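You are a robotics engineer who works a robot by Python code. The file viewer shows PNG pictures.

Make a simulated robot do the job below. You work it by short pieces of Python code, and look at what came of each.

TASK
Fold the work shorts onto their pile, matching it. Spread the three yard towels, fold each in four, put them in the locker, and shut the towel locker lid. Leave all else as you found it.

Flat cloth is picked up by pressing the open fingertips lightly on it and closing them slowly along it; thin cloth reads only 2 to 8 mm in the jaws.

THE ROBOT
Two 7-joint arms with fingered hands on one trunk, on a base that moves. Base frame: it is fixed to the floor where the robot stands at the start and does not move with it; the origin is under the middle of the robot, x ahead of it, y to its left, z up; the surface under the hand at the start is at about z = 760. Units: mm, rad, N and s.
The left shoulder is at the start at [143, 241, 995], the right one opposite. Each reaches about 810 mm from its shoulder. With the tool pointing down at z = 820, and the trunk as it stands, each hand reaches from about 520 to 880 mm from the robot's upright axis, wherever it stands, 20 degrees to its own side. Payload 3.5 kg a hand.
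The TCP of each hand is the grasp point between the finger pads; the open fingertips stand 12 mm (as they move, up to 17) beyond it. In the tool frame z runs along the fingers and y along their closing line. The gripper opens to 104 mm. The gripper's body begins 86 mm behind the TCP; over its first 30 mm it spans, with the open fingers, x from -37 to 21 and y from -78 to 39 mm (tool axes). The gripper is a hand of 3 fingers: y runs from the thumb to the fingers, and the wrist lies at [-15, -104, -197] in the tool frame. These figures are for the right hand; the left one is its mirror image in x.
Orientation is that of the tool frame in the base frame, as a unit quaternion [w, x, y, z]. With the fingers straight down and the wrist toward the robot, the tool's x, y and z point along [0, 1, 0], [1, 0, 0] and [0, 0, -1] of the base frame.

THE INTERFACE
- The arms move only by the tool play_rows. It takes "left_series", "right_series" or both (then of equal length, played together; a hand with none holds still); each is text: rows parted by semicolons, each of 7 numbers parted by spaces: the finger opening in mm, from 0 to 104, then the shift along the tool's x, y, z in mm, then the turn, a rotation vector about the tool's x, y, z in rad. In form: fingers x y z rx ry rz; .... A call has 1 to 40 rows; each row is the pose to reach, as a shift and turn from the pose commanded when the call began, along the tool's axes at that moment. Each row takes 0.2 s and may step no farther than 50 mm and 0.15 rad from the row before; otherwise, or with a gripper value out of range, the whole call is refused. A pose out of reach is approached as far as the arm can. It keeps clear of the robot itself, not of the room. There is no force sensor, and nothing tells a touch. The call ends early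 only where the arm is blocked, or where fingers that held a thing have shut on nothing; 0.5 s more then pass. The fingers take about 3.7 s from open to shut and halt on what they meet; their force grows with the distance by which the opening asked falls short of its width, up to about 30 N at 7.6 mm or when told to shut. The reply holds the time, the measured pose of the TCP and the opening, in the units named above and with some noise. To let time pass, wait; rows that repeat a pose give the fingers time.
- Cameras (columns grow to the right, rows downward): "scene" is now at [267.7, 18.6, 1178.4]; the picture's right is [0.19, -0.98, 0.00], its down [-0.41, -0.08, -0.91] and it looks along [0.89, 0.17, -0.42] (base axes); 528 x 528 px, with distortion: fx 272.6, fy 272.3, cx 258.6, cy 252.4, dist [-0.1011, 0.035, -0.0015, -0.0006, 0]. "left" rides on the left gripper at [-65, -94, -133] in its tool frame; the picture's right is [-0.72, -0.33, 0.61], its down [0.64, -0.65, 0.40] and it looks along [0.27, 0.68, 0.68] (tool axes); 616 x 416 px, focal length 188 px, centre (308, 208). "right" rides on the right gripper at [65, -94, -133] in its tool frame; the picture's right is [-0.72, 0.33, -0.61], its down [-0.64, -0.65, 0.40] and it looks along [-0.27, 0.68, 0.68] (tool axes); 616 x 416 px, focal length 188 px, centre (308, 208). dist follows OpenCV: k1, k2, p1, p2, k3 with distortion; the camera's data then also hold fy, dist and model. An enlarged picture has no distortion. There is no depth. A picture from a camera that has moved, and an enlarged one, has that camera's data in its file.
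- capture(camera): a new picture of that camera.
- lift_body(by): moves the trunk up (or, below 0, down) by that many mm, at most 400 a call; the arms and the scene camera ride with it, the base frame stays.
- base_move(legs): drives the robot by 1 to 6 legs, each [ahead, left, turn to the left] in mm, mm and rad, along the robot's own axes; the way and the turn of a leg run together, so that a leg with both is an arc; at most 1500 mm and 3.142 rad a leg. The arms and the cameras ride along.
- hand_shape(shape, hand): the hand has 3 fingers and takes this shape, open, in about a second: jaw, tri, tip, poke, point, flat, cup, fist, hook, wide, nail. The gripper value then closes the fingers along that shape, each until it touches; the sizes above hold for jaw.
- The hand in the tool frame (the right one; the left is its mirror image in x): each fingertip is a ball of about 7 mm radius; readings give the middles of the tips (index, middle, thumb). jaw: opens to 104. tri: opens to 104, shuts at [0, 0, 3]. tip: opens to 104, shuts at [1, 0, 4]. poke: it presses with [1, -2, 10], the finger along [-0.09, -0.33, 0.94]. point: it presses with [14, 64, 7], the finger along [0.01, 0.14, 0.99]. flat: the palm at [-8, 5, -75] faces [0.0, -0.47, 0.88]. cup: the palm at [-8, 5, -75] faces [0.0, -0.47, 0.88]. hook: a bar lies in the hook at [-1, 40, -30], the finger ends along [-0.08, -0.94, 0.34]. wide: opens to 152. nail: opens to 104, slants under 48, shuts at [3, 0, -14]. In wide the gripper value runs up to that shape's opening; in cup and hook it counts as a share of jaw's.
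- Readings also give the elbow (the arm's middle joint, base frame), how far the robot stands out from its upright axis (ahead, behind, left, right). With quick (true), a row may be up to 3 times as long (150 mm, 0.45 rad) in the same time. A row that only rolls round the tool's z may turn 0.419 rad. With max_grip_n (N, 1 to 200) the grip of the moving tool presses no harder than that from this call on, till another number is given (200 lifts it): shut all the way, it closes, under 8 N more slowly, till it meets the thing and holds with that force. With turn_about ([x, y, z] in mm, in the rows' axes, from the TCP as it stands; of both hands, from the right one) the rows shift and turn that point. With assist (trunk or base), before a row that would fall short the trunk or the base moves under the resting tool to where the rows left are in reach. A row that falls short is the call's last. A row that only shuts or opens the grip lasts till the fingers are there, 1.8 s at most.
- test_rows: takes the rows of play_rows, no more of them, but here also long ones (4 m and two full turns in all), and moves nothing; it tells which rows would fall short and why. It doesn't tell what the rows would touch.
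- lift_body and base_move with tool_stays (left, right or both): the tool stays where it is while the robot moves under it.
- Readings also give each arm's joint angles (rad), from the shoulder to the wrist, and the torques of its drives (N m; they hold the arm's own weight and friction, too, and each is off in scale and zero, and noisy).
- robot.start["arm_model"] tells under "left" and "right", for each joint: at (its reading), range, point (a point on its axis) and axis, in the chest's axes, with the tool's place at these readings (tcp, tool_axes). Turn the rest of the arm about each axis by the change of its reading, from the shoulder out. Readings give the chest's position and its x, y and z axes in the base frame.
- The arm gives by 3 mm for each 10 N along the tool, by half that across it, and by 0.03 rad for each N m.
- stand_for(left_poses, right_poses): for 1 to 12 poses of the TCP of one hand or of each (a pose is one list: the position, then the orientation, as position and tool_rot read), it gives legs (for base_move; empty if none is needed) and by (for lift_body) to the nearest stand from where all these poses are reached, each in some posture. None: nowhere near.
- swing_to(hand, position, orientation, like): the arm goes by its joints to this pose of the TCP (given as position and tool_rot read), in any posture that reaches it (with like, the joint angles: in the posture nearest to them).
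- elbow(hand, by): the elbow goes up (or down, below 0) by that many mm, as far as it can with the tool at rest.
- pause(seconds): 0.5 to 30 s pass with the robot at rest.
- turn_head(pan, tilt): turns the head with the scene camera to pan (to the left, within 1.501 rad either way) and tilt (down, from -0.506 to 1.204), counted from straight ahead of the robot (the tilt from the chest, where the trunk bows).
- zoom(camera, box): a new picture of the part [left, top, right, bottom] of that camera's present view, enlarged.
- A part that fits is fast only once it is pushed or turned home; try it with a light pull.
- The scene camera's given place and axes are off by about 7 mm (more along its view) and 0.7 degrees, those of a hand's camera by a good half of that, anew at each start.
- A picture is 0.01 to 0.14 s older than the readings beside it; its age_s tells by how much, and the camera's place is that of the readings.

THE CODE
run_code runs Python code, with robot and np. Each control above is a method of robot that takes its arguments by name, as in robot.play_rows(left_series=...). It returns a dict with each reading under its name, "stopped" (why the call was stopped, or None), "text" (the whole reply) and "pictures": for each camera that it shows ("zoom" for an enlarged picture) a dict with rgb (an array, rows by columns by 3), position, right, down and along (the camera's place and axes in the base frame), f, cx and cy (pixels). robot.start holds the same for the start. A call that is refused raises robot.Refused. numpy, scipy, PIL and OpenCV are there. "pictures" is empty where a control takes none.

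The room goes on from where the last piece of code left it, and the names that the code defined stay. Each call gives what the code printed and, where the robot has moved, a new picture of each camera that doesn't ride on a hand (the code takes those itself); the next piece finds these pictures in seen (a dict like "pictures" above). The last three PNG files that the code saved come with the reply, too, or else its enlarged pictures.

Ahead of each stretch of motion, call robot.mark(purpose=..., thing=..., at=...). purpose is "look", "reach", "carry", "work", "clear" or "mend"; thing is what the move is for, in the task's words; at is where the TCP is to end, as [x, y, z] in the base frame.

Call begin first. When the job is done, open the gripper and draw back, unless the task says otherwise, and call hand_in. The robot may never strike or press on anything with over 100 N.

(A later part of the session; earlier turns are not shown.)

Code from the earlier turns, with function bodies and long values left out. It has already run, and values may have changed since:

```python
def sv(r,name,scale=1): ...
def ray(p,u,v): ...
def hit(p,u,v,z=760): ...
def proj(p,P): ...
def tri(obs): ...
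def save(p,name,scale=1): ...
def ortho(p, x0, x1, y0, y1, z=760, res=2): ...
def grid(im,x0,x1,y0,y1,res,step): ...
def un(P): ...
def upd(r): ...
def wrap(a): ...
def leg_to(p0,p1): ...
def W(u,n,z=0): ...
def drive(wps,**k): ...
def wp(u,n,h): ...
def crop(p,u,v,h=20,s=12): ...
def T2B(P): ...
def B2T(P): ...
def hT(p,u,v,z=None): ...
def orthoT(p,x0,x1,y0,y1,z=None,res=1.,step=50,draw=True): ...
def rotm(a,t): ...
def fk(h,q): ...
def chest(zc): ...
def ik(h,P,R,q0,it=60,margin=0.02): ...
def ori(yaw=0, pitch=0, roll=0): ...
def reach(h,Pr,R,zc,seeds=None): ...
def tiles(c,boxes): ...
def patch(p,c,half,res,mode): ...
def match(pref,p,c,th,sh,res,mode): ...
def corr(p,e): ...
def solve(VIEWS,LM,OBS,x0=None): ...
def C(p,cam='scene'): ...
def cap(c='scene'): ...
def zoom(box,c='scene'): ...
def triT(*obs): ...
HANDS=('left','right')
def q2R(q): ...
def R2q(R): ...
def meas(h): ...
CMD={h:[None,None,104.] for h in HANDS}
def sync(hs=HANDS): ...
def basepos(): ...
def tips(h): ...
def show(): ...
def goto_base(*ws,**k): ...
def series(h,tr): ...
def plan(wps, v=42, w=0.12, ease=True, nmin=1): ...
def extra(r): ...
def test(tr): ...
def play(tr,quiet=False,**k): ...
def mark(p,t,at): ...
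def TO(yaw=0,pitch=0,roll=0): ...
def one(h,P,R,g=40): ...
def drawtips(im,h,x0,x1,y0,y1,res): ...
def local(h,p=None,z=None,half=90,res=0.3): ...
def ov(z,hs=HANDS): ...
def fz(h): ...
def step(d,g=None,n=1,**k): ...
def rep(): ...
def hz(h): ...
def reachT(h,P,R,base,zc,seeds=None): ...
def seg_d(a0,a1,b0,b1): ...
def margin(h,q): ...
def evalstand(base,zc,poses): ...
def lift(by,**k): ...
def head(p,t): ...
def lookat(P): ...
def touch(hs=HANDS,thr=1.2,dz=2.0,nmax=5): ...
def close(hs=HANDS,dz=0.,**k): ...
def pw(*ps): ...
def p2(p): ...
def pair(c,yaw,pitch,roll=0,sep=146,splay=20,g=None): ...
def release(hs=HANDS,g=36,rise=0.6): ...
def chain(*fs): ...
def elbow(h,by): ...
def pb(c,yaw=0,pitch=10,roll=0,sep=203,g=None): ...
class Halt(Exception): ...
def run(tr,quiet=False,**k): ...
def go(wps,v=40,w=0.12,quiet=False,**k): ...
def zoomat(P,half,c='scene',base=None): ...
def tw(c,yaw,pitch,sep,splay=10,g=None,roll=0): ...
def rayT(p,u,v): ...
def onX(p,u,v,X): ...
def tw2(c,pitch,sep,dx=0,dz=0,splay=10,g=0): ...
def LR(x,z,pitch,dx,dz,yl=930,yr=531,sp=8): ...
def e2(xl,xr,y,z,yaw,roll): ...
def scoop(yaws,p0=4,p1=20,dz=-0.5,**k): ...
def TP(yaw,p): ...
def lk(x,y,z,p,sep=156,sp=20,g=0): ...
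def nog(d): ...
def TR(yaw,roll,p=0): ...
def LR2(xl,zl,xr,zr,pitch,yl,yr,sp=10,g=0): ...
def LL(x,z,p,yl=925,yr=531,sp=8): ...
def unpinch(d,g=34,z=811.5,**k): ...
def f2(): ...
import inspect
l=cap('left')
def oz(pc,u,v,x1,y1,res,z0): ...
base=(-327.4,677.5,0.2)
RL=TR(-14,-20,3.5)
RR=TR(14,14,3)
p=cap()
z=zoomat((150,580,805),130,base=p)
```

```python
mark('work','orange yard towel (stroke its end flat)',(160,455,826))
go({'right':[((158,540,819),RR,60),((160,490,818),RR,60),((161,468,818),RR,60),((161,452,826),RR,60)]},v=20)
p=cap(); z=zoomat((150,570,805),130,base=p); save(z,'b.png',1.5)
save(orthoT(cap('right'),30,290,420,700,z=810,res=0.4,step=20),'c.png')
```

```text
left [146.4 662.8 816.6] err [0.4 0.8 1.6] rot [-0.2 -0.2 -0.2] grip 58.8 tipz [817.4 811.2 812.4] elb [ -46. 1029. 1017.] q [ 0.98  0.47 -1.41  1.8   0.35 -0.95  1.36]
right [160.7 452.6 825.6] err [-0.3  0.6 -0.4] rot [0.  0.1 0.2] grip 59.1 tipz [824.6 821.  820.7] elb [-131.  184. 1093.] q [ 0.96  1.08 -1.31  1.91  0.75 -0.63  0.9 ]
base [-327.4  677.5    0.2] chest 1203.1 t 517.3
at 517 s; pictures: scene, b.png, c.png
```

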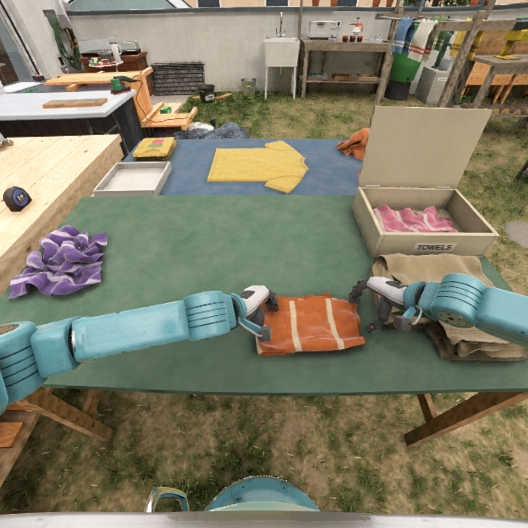

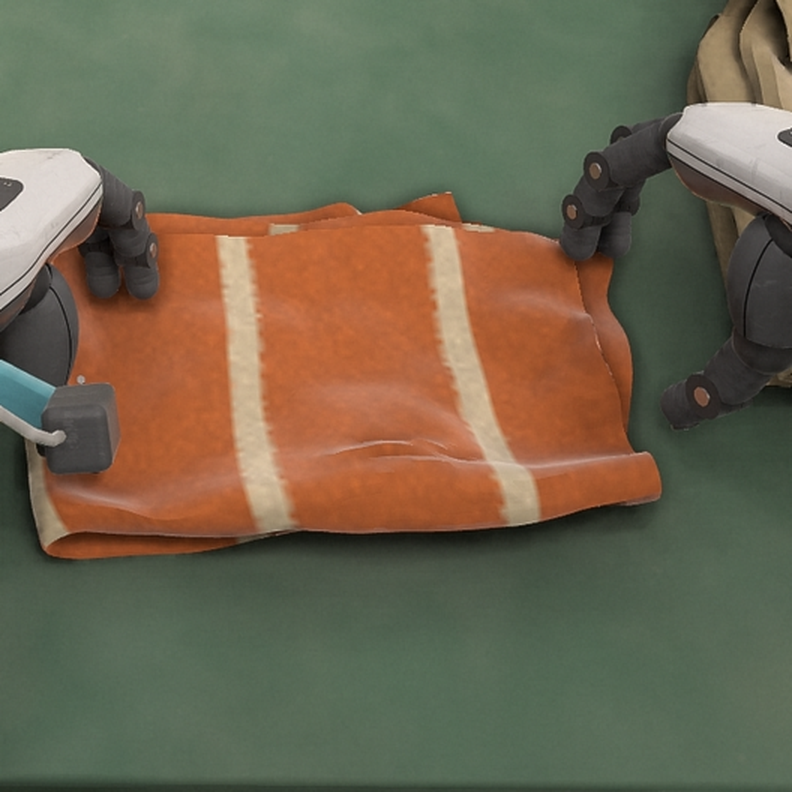

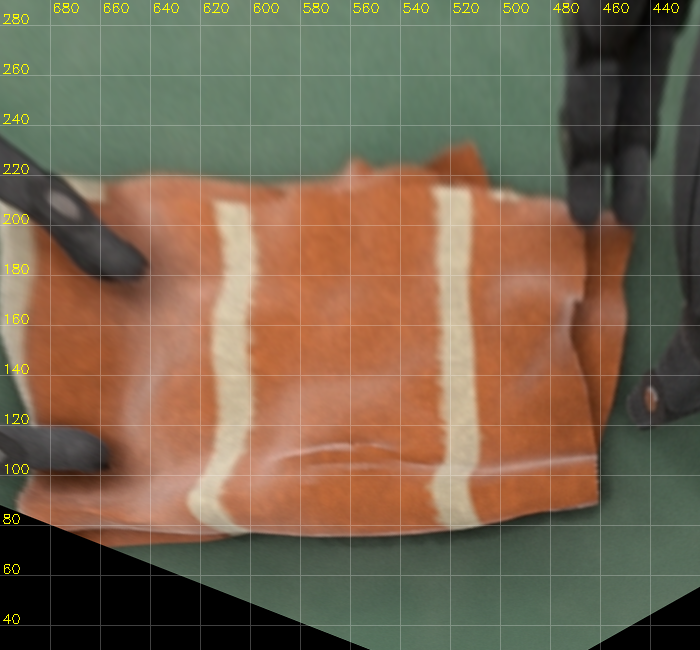

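```python
PL=np.array([94,665,811.]);PR=np.array([105,510,811.])
print(evalstand(base,1203,[{'left':(PL,TP(-20,4)),'right':(PR,TP(20,4))},{'left':(PL+[30,0,200],TP(-20,20)),'right':(PR+[30,0,200],TP(20,20))}]))
mark('reach','orange yard towel (near edge)',PR)
go({'left':[((145,663,840),TR(-15,-17,3.5),58),((112,665,850),TR(-19,-5,4),52),(PL+[0,0,29],TP(-20,4),50)],
    'right':[((155,458,848),TR(15,11,3),58),((120,495,855),TR(19,4,4),52),(PR+[0,0,29],TP(20,4),50)]},v=34)
p=cap(); z=zoomat((150,570,805),130,base=p); save(z,'b.png',1.5)
save(np.hstack([local('left',z=808,half=80,res=0.3),local('right',z=808,half=80,res=0.3)]),'c.png')
```

```text
['0.56,e2.0/0.35,e2.2 d264', '0.24,e2.3/0.03,e2.5 d297']
left [ 93.6 665.4 839.7] err [-0.4  0.4 -0.3] rot [-0.1 -0.2 -0.1] grip 50.4 tipz [838.1 838.8 834.2] elb [ -23. 1000. 1031.] q [ 1.08  0.37 -1.56  2.01  0.27 -1.41  1.3 ]
right [105.5 511.3 840. ] err [0.5 1.3 0. ] rot [-0.1 -0.1 -0.1] grip 48.9 tipz [838.1 839.1 834.8] elb [-117.  205. 1067.] q [ 0.91  0.96 -1.33  2.22  0.36 -1.08  1.06]
base [-327.4  677.5    0.2] chest 1203.1 t 518.9
at 519 s; pictures: scene, b.png, c.png
```

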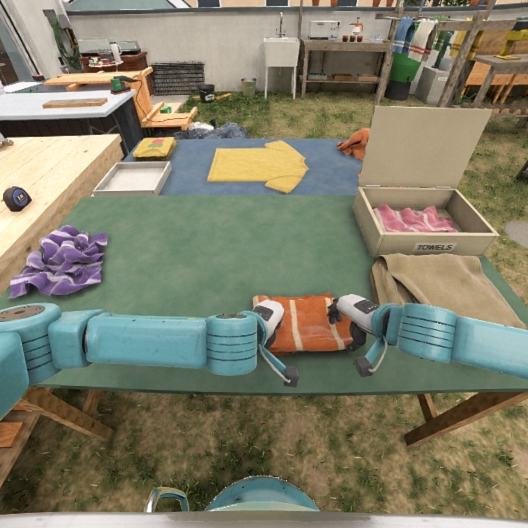

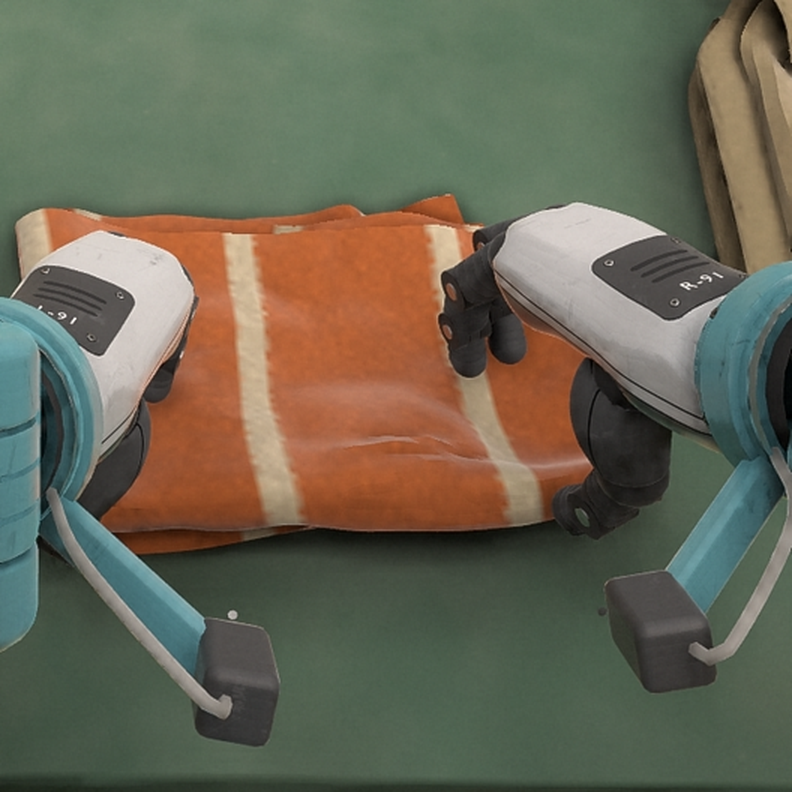

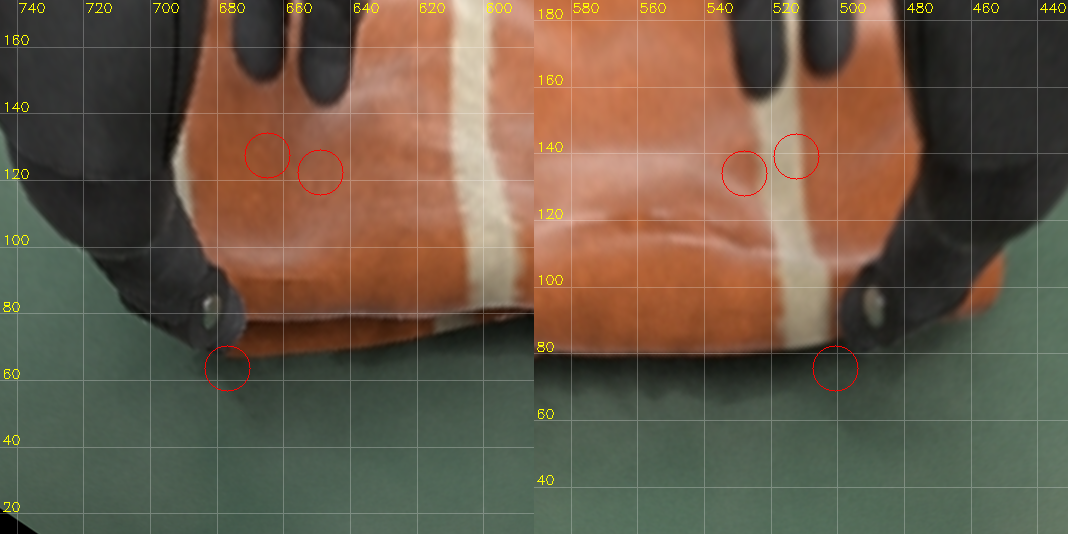

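```python
PL=np.array([88,663,811.]);PR=np.array([98,511,811.3])
go({'left':[(PL+[0,0,14],TP(-20,4),50),(PL,TP(-20,4),50)],'right':[(PR+[0,0,14],TP(20,4),56),(PR,TP(20,4),56)]},v=16,quiet=True)
show()
scoop({'left':-20,'right':20})
mark('carry','orange yard towel',(120,587,875))
go({'left':[(PL+[6,1,22],None,0),(PL+[22,2,64],None,0)],'right':[(PR+[4,-1,22],None,0),(PR+[14,-2,64],None,0)]},v=24)
p=cap(); z=zoomat((150,580,830),140,base=p); save(z,'b.png',1.5)
save(np.hstack([cap('left')['rgb'],cap('right')['rgb']]),'c.png',1.3)
```

```text
left [ 87.5 663.5 813.8] err [-0.5  0.5  2.8] rot [-0.3  0.2 -0.3] grip 50.7 tipz [812.  812.6 808.5] elb [ -32.  998. 1018.] q [ 1.03  0.36 -1.58  1.96  0.21 -1.36  1.32]
right [ 98.1 512.7 814. ] err [0.1 1.7 2.7] rot [-0.1  0.1  0. ] grip 54.0 tipz [813.1 813.  808.7] elb [-120.  208. 1059.] q [ 0.87  0.95 -1.38  2.18  0.28 -1.03  1.1 ]
base [-327.4  677.6    0.2] chest 1203.0 t 520.2
left [ 87.2 663.9 810.7] err [-0.8  0.9  0.2] rot [ 0.1  0.2 -0.2] grip 9.0 tipz [811.2 811.3 809.7] elb [ -57. 1012.  997.] q [ 0.93  0.41 -1.69  2.   -0.24 -1.32  1.47]
right [ 97.8 513.1 812. ] err [-0.2  2.1  1.2] rot [ 0.2 -0.3  0.2] grip 9.9 tipz [813.2 813.4 810.7] elb [-165.  197. 1041.] q [ 0.62  1.01 -1.32  2.2  -0.28 -0.86  1.36]
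base [-327.3  677.6    0.2] chest 1203.2 t 523.1
left [109.6 665.5 875. ] err [-0.4  0.5  0. ] rot [ 0.2  0.3 -0.2] grip 6.3 tipz [875.  875.8 874. ] elb [ -32. 1016. 1027.] q [ 1.06  0.42 -1.6   2.12 -0.05 -1.4   1.39]
right [112.  510.2 875.1] err [ 0.   1.2 -0.2] rot [ 0.1 -0.2 -0.1] grip 6.9 tipz [875.4 876.9 874.1] elb [-151.  187. 1069.] q [ 0.76  1.07 -1.27  2.34 -0.04 -0.95  1.24]
base [-327.4  677.5    0.2] chest 1202.8 t 524.5
at 525 s; pictures: scene, b.png, c.png
```

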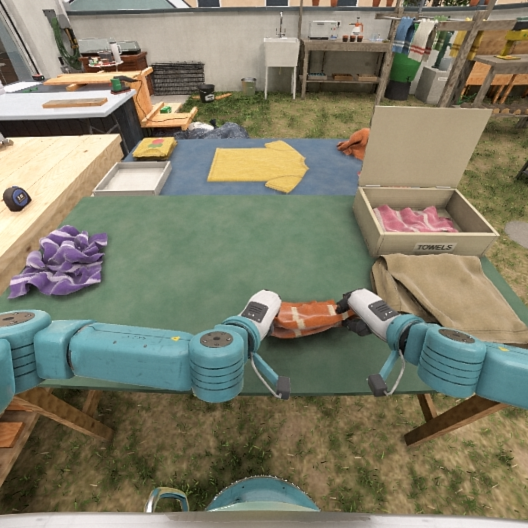

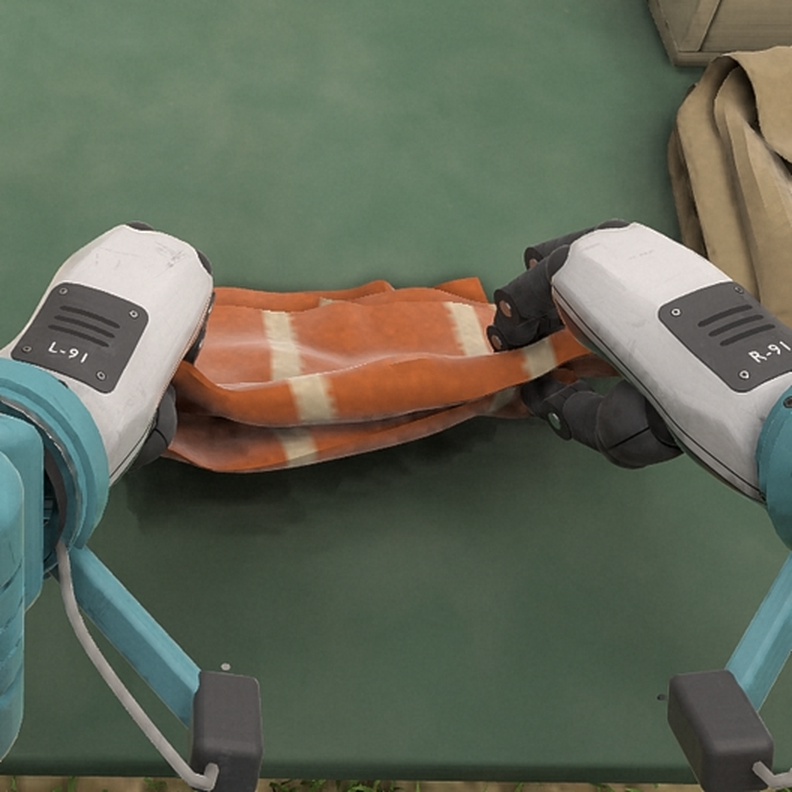

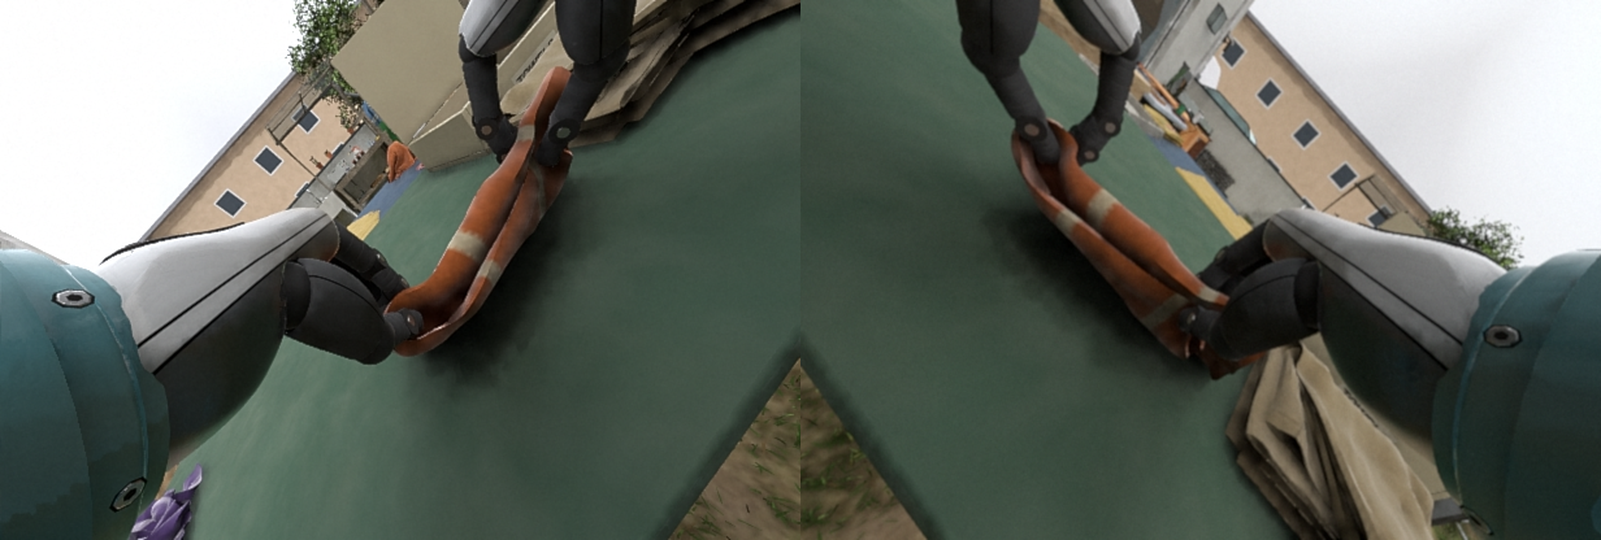

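```python
save(zoom([350,30,480,190],'left'),'a.png',1.5)
save(zoom([130,60,280,200],'right'),'b.png',1.5)
save(np.hstack([hz('left')['rgb'],hz('right')['rgb']]),'c.png',1.2)
```

```text
at 525 s; pictures: a.png, b.png, c.png
```

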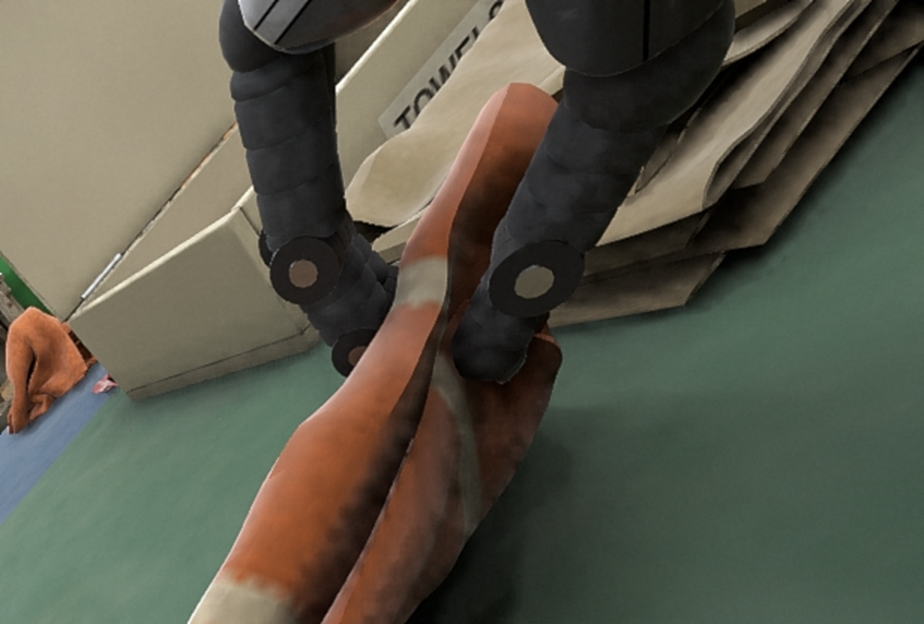

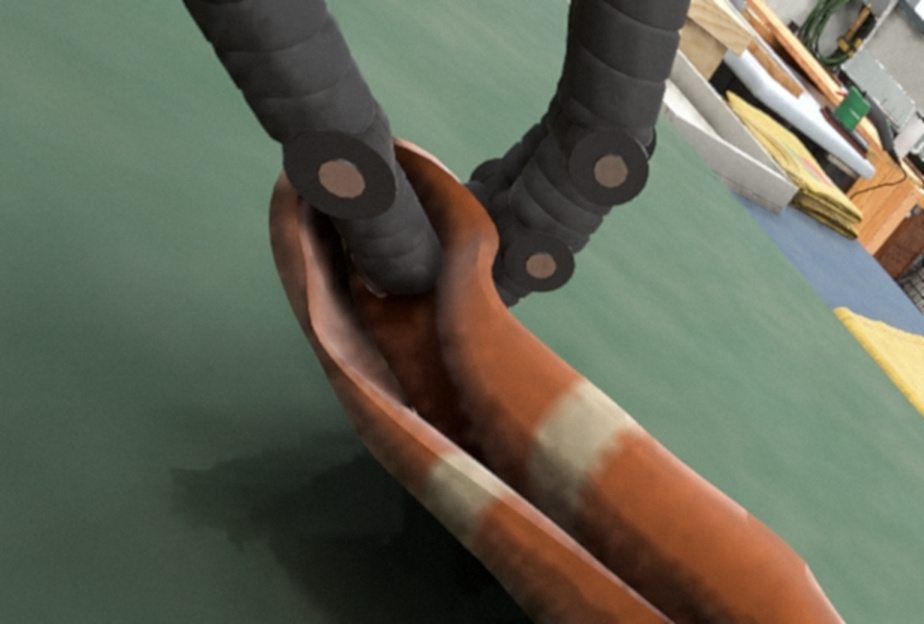

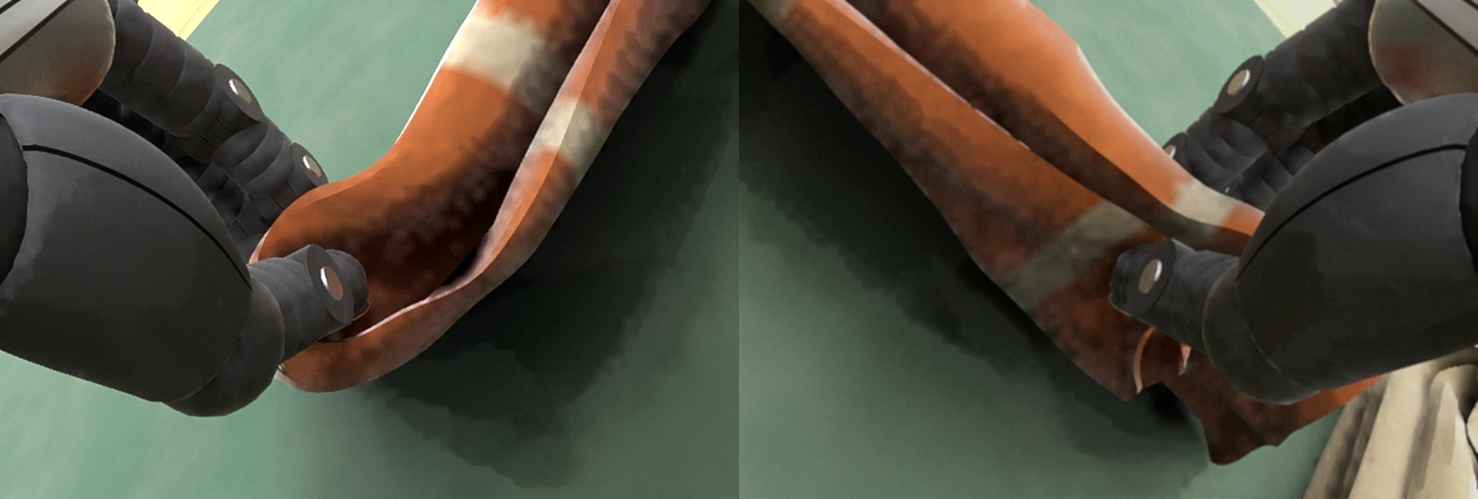

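```python
mark('carry','orange yard towel',(300,190,1045))
go(pw(lk(150,588,935,20,156),lk(185,592,1005,23,156),lk(215,600,1050,25,156)),v=34,quiet=True)
show()
lift(-50,tool_stays='both')
for h in HANDS: CMD[h][2]=0
goto_base((-300,470,0),(-255,262,-2))
for h in HANDS: CMD[h][2]=0
show()
p=cap(); save(p,'a.png',2); z=zoomat((480,190,830),170,base=p); save(z,'b.png',1.5)
save(np.hstack([cap('left')['rgb'],cap('right')['rgb']]),'c.png',1.3)
```

```text
left [ 215.   678.7 1049.8] err [-0.   0.7 -0.2] rot [-0.1  0.1 -0.1] grip 6.3 tipz [1050.8 1051.3 1048.6] elb [  13. 1025. 1124.] q [ 1.4   0.45 -1.3   2.04  0.4  -1.35  1.17]
right [ 215.5  523.9 1050.4] err [0.5 1.9 0.4] rot [-0.1 -0.   0.2] grip 7.2 tipz [1051.9 1053.1 1048.8] elb [ -75.  206. 1130.] q [ 1.27  0.96 -1.12  2.21  0.58 -1.07  0.97]
base [-327.4  677.5    0.2] chest 1202.9 t 526.6
[[  27.1  -207.63   -0.  ]
 [  48.63 -207.19   -0.03]]
[1190.0, 837.9, -2.046] want [1193.401  838.862   -2.047]
left [ 286.2  240.6 1049.7] err [0. 0. 0.] rot [0. 0. 0.] grip 6.3 tipz [1050.7 1051.2 1048.5] elb [ 121.  589. 1098.] q [ 1.52  0.43 -1.22  2.09  0.51 -1.46  1.14]
right [ 280.2   86.  1049.9] err [0. 0. 0.] rot [0. 0. 0.] grip 7.2 tipz [1051.4 1052.6 1048.3] elb [  -4. -223. 1102.] q [ 1.42  0.97 -1.06  2.27  0.73 -1.18  0.95]
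base [-252.7  259.3   -1.9] chest 1154.1 t 531.4
at 532 s; pictures: scene, a.png, b.png, c.png
```

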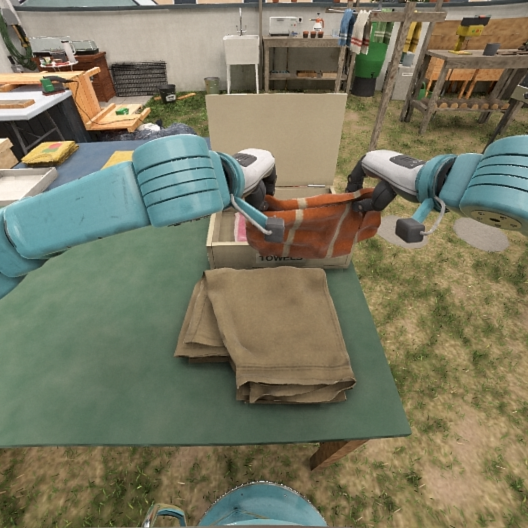

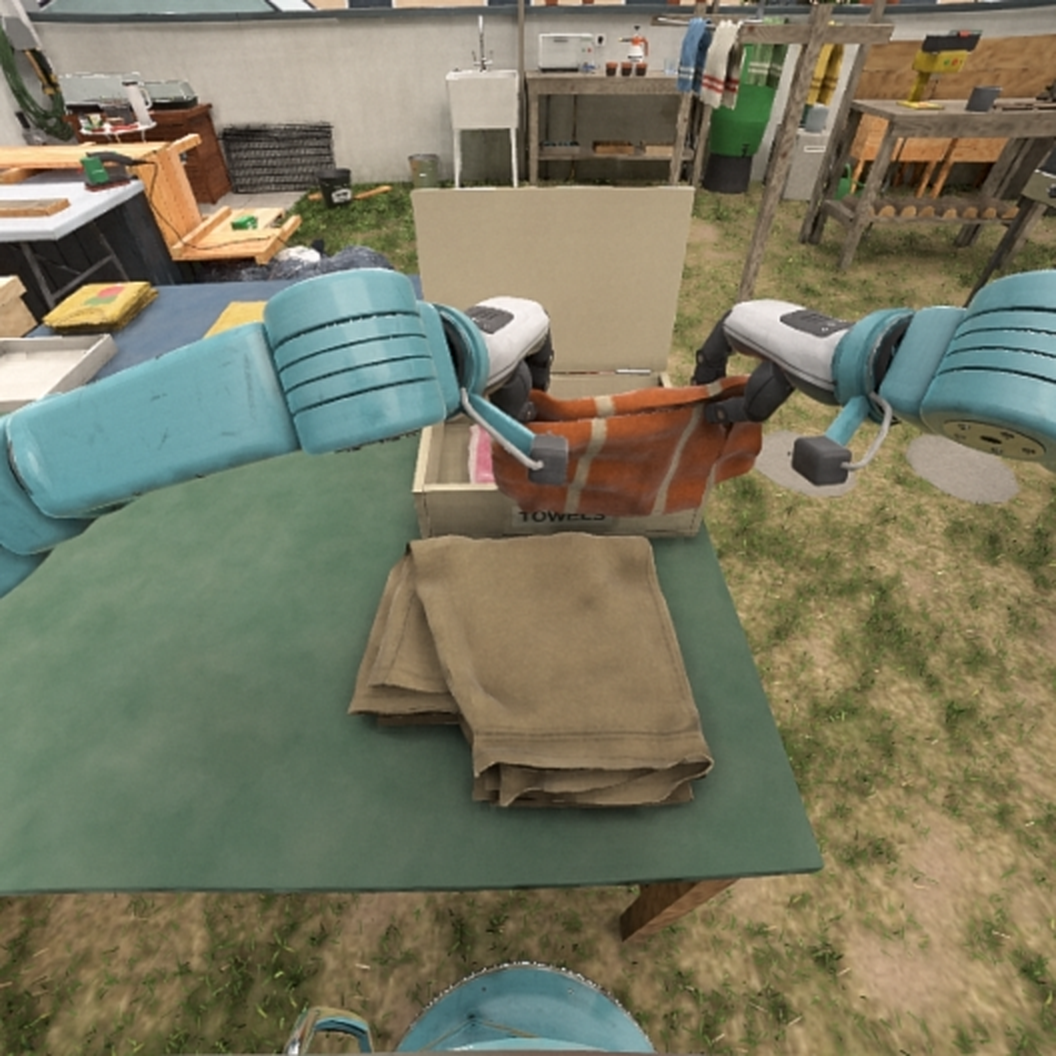

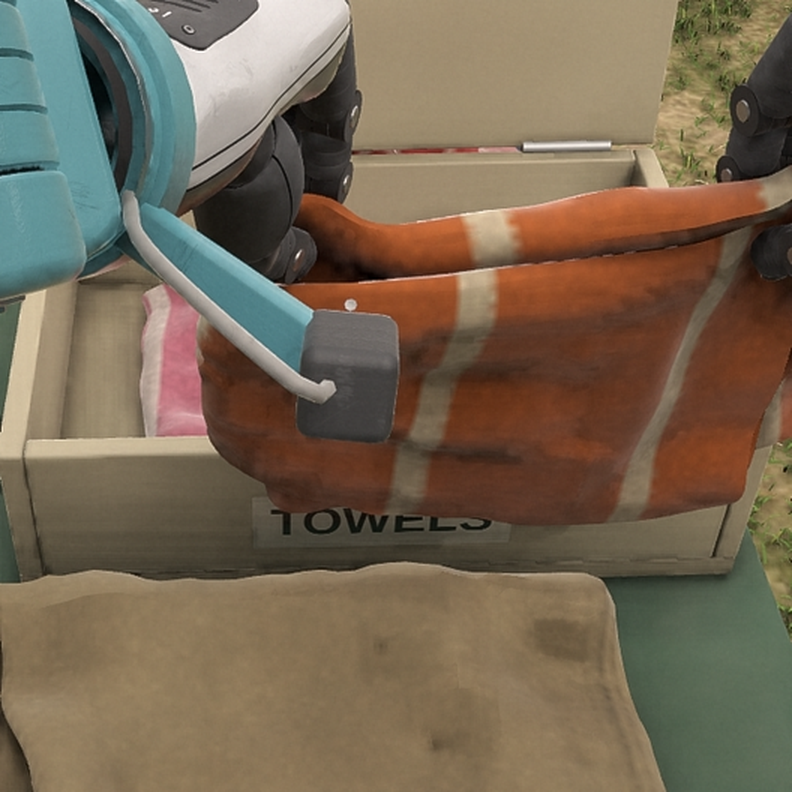

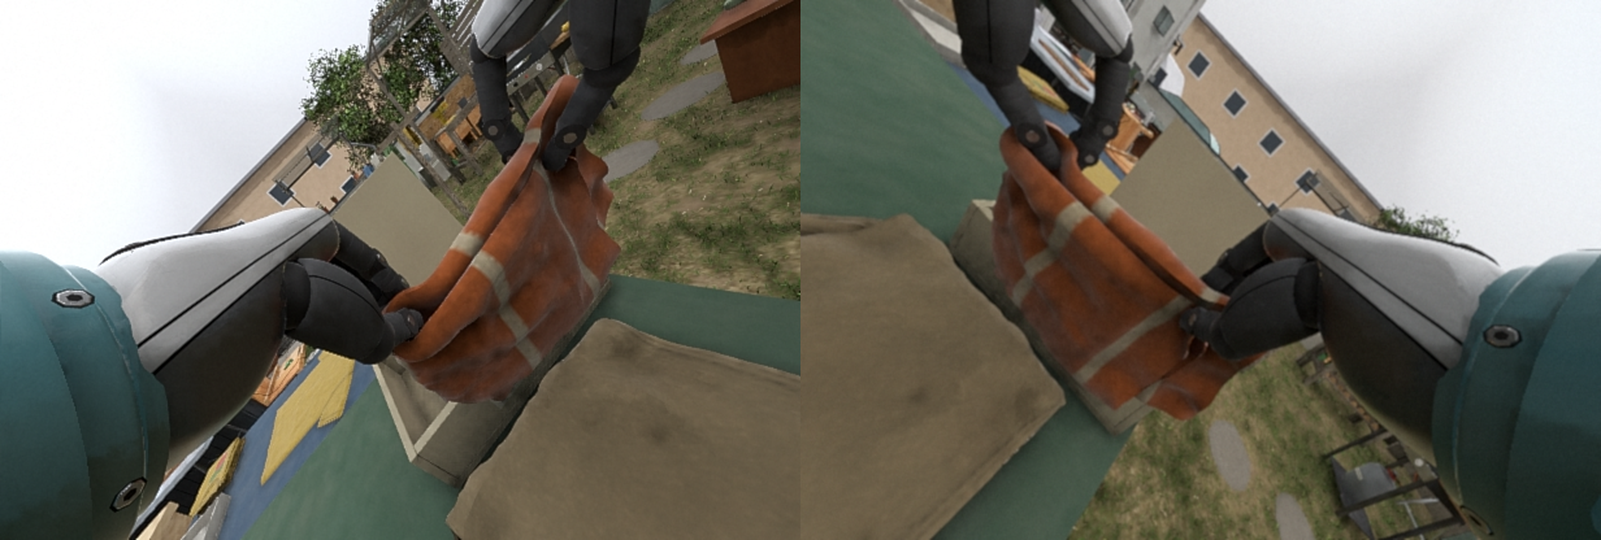

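```python
l=cap('left'); r=cap('right')
def t3(*obs):
    X,e=tri([(p,(u+.5)/s-.5,(v+.5)/s-.5) for p,u,v,s in obs]); return B2T(X).round(1),np.round(np.ravel(e),1)
print(t3((z,400,510,1.5),(l,537,366,1.3),(r,1015-801,303,1.3)))
print(t3((z,622,521,1.5),(r,1078-801,379,1.3)))
print(t3((z,742,500,1.5),(r,1120-801,402,1.3)))
print(t3((p,760,462,2),(r,1192-801,420,1.3)))
print(t3((z,272,500,1.5),(l,470,403,1.3)))
b2=(-252.7,259.3,-1.9)
print(evalstand(b2,1154,[nog(lk(*a)) for a in [(505,199,1020,25),(546,199,962,22),(536,199,930,20),(494,199,880,12),(454,199,842,5)]]))
```

```text
(array([287.5, 195.7, 923.3]), array([-1.4, -0.2,  0.7, -0.2,  0.3, -0. ]))
(array([289.6, 107.5, 912.9]), array([-1. , -2.2, -0.7,  1.2]))
(array([287.9,  65.8, 929. ]), array([-3.5, -7.8, -2.3,  4.5]))
(array([276.5,  26.4, 991.6]), array([ 0.,  0.,  0., -0.]))
(array([274.8, 249.8, 958. ]), array([ -9.9, -18.7,  12.1,   4.2]))
['0.66,e1.1/0.82,e1.2 d306', '0.47,e0.7/0.61,e0.7 d301', '0.48,e0.7/0.63,e0.7 d297', '0.54,e0.9/0.70,e0.9 d282', '0.57,e1.0/0.75,e1.0 d267']
at 532 s; pictures: none, as the robot has not moved
```

```python
mark('carry','orange yard towel (into the locker)',(452,199,850))
tr=chain(lambda:plan(pw(lk(430,192,1045,25,156),lk(512,199,1022,25,156),lk(549,199,975,22,157)),v=32),
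         lambda:plan(pw(lk(536,199,938,20,157),lk(493,199,888,12,157),lk(452,199,850,5,157)),v=20))
run(tr)
p=cap(); z=zoomat((480,190,840),170,base=p); save(z,'b.png',1.5)
save(np.hstack([cap('left')['rgb'],cap('right')['rgb']]),'c.png',1.3)
```

```text
left [451.9 275.8 850. ] err [-0.1 -1.7  0. ] rot [-0.2 -0.2 -0.1] grip 6.3 tipz [847.4 848.8 849.8] elb [ 124.  507. 1058.] q [ 1.4   0.15 -1.3   0.92  0.81 -0.87  0.56]
right [452.1 121.3 849.9] err [ 0.1  0.8 -0.1] rot [ 0.1 -0.   0.2] grip 7.2 tipz [846.7 849.2 849.4] elb [  95.  -62. 1057.] q [ 1.39  0.32 -1.26  0.97  0.99 -0.83  0.3 ]
base [-252.6  259.    -1.9] chest 1154.7 t 536.7
at 537 s; pictures: scene, b.png, c.png
```

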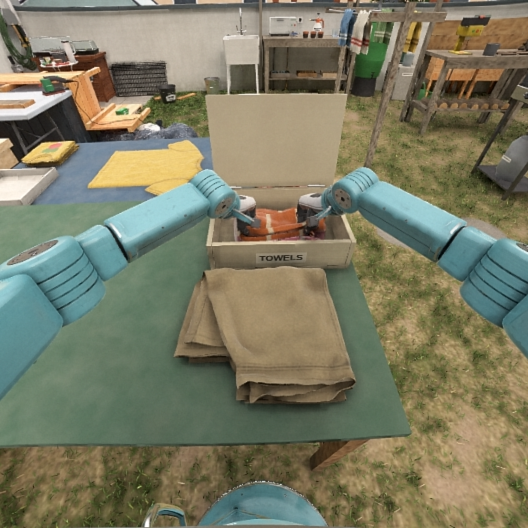

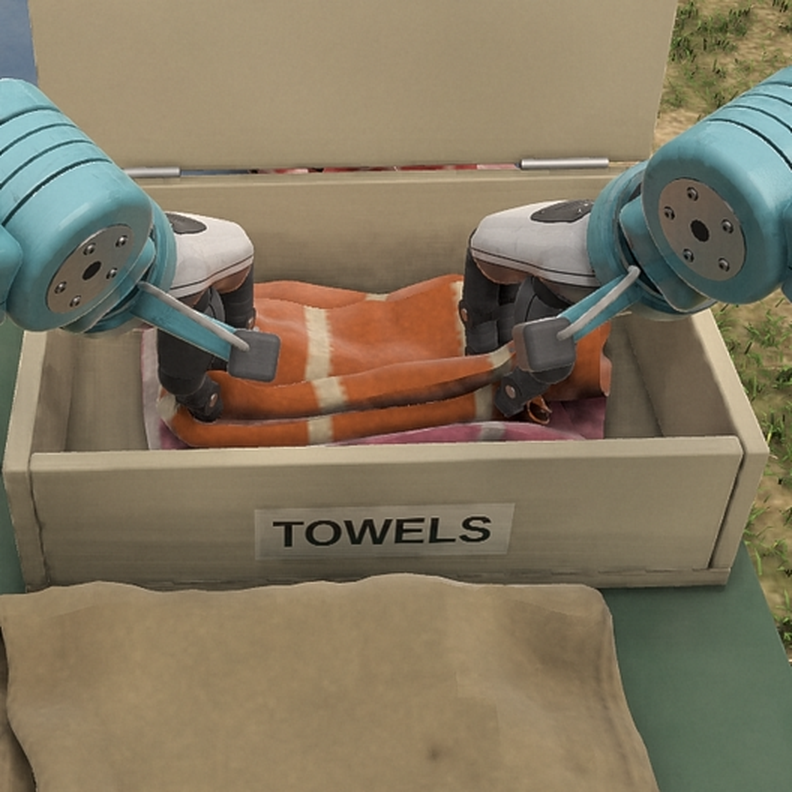

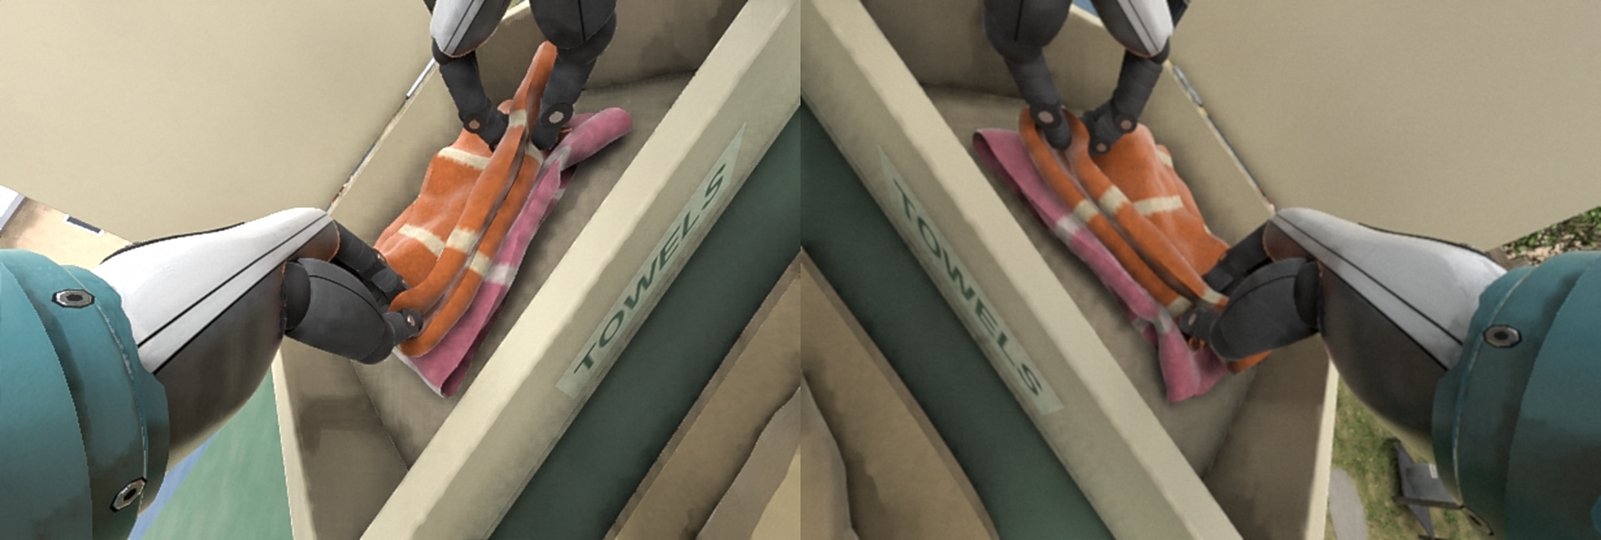

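```python
mark('clear','orange yard towel',(400,199,990))
tr=chain(lambda:unpinch({'left':(-11,1,3),'right':(-11,-1,3)},g=34,z=849),
         lambda:plan(pw(lk(431,199,862,5,159,g=34),lk(426,199,885,6,160,g=34),lk(420,199,935,10,175,g=36),lk(385,199,990,15,230,g=40)),v=26))
run(tr)
p=cap(); z=zoomat((480,190,840),170,base=p); save(z,'b.png',1.5)
save(np.hstack([orthoT(cap(h),350,620,20,370,z=845,res=0.55,step=20) for h in HANDS]),'c.png',1)
```

```text
left [384.5 313.3 990.3] err [-0.5 -0.7  0.3] rot [ 0.   0.1 -0. ] grip 39.0 tipz [993.3 993.7 980. ] elb [ 109.  614. 1089.] q [ 1.48  0.52 -1.2   1.7   0.71 -1.18  0.84]
right [384.2  82.5 990.1] err [-0.8 -1.5  0.1] rot [-0.3  0.1 -0.1] grip 38.4 tipz [992.8 992.6 980.9] elb [  49. -170. 1093.] q [ 1.46  0.72 -1.15  1.69  0.91 -1.03  0.59]
base [-252.6  259.    -1.9] chest 1154.4 t 540.3
at 540 s; pictures: scene, b.png, c.png
```

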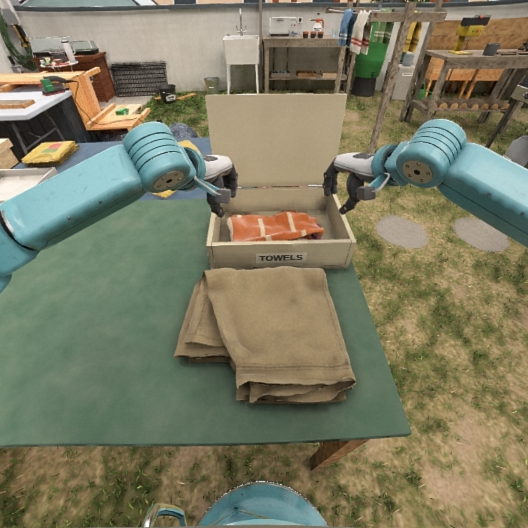

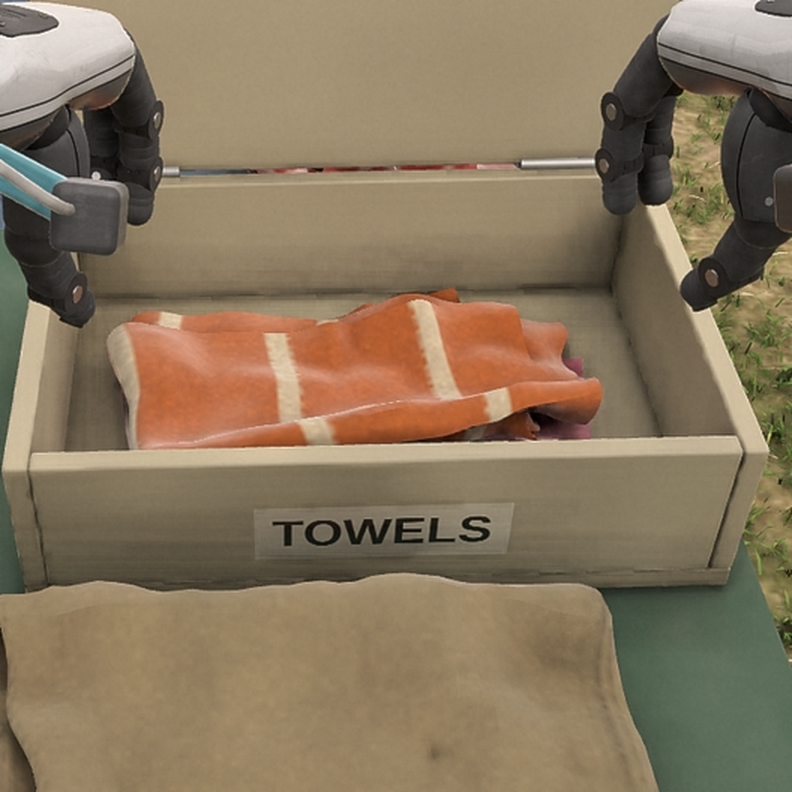

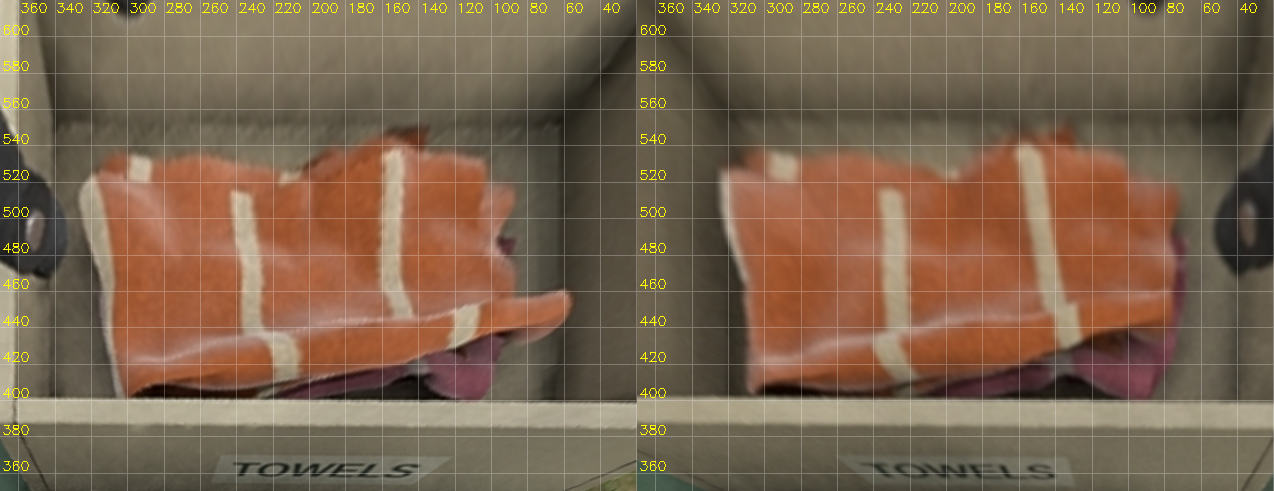

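```python
mark('look','purple yard towel',(385,199,990))
head(0.9,0.6)
p0=cap(); save(p0,'a.png',2); z0=zoomat((360,1250,820),150,base=p0); save(z0,'b.png',1.8)
save(orthoT(z0,180,560,1080,1420,z=810,res=0.45,step=20),'c.png')
```

```text
at 542 s; pictures: scene, a.png, b.png, c.png
```

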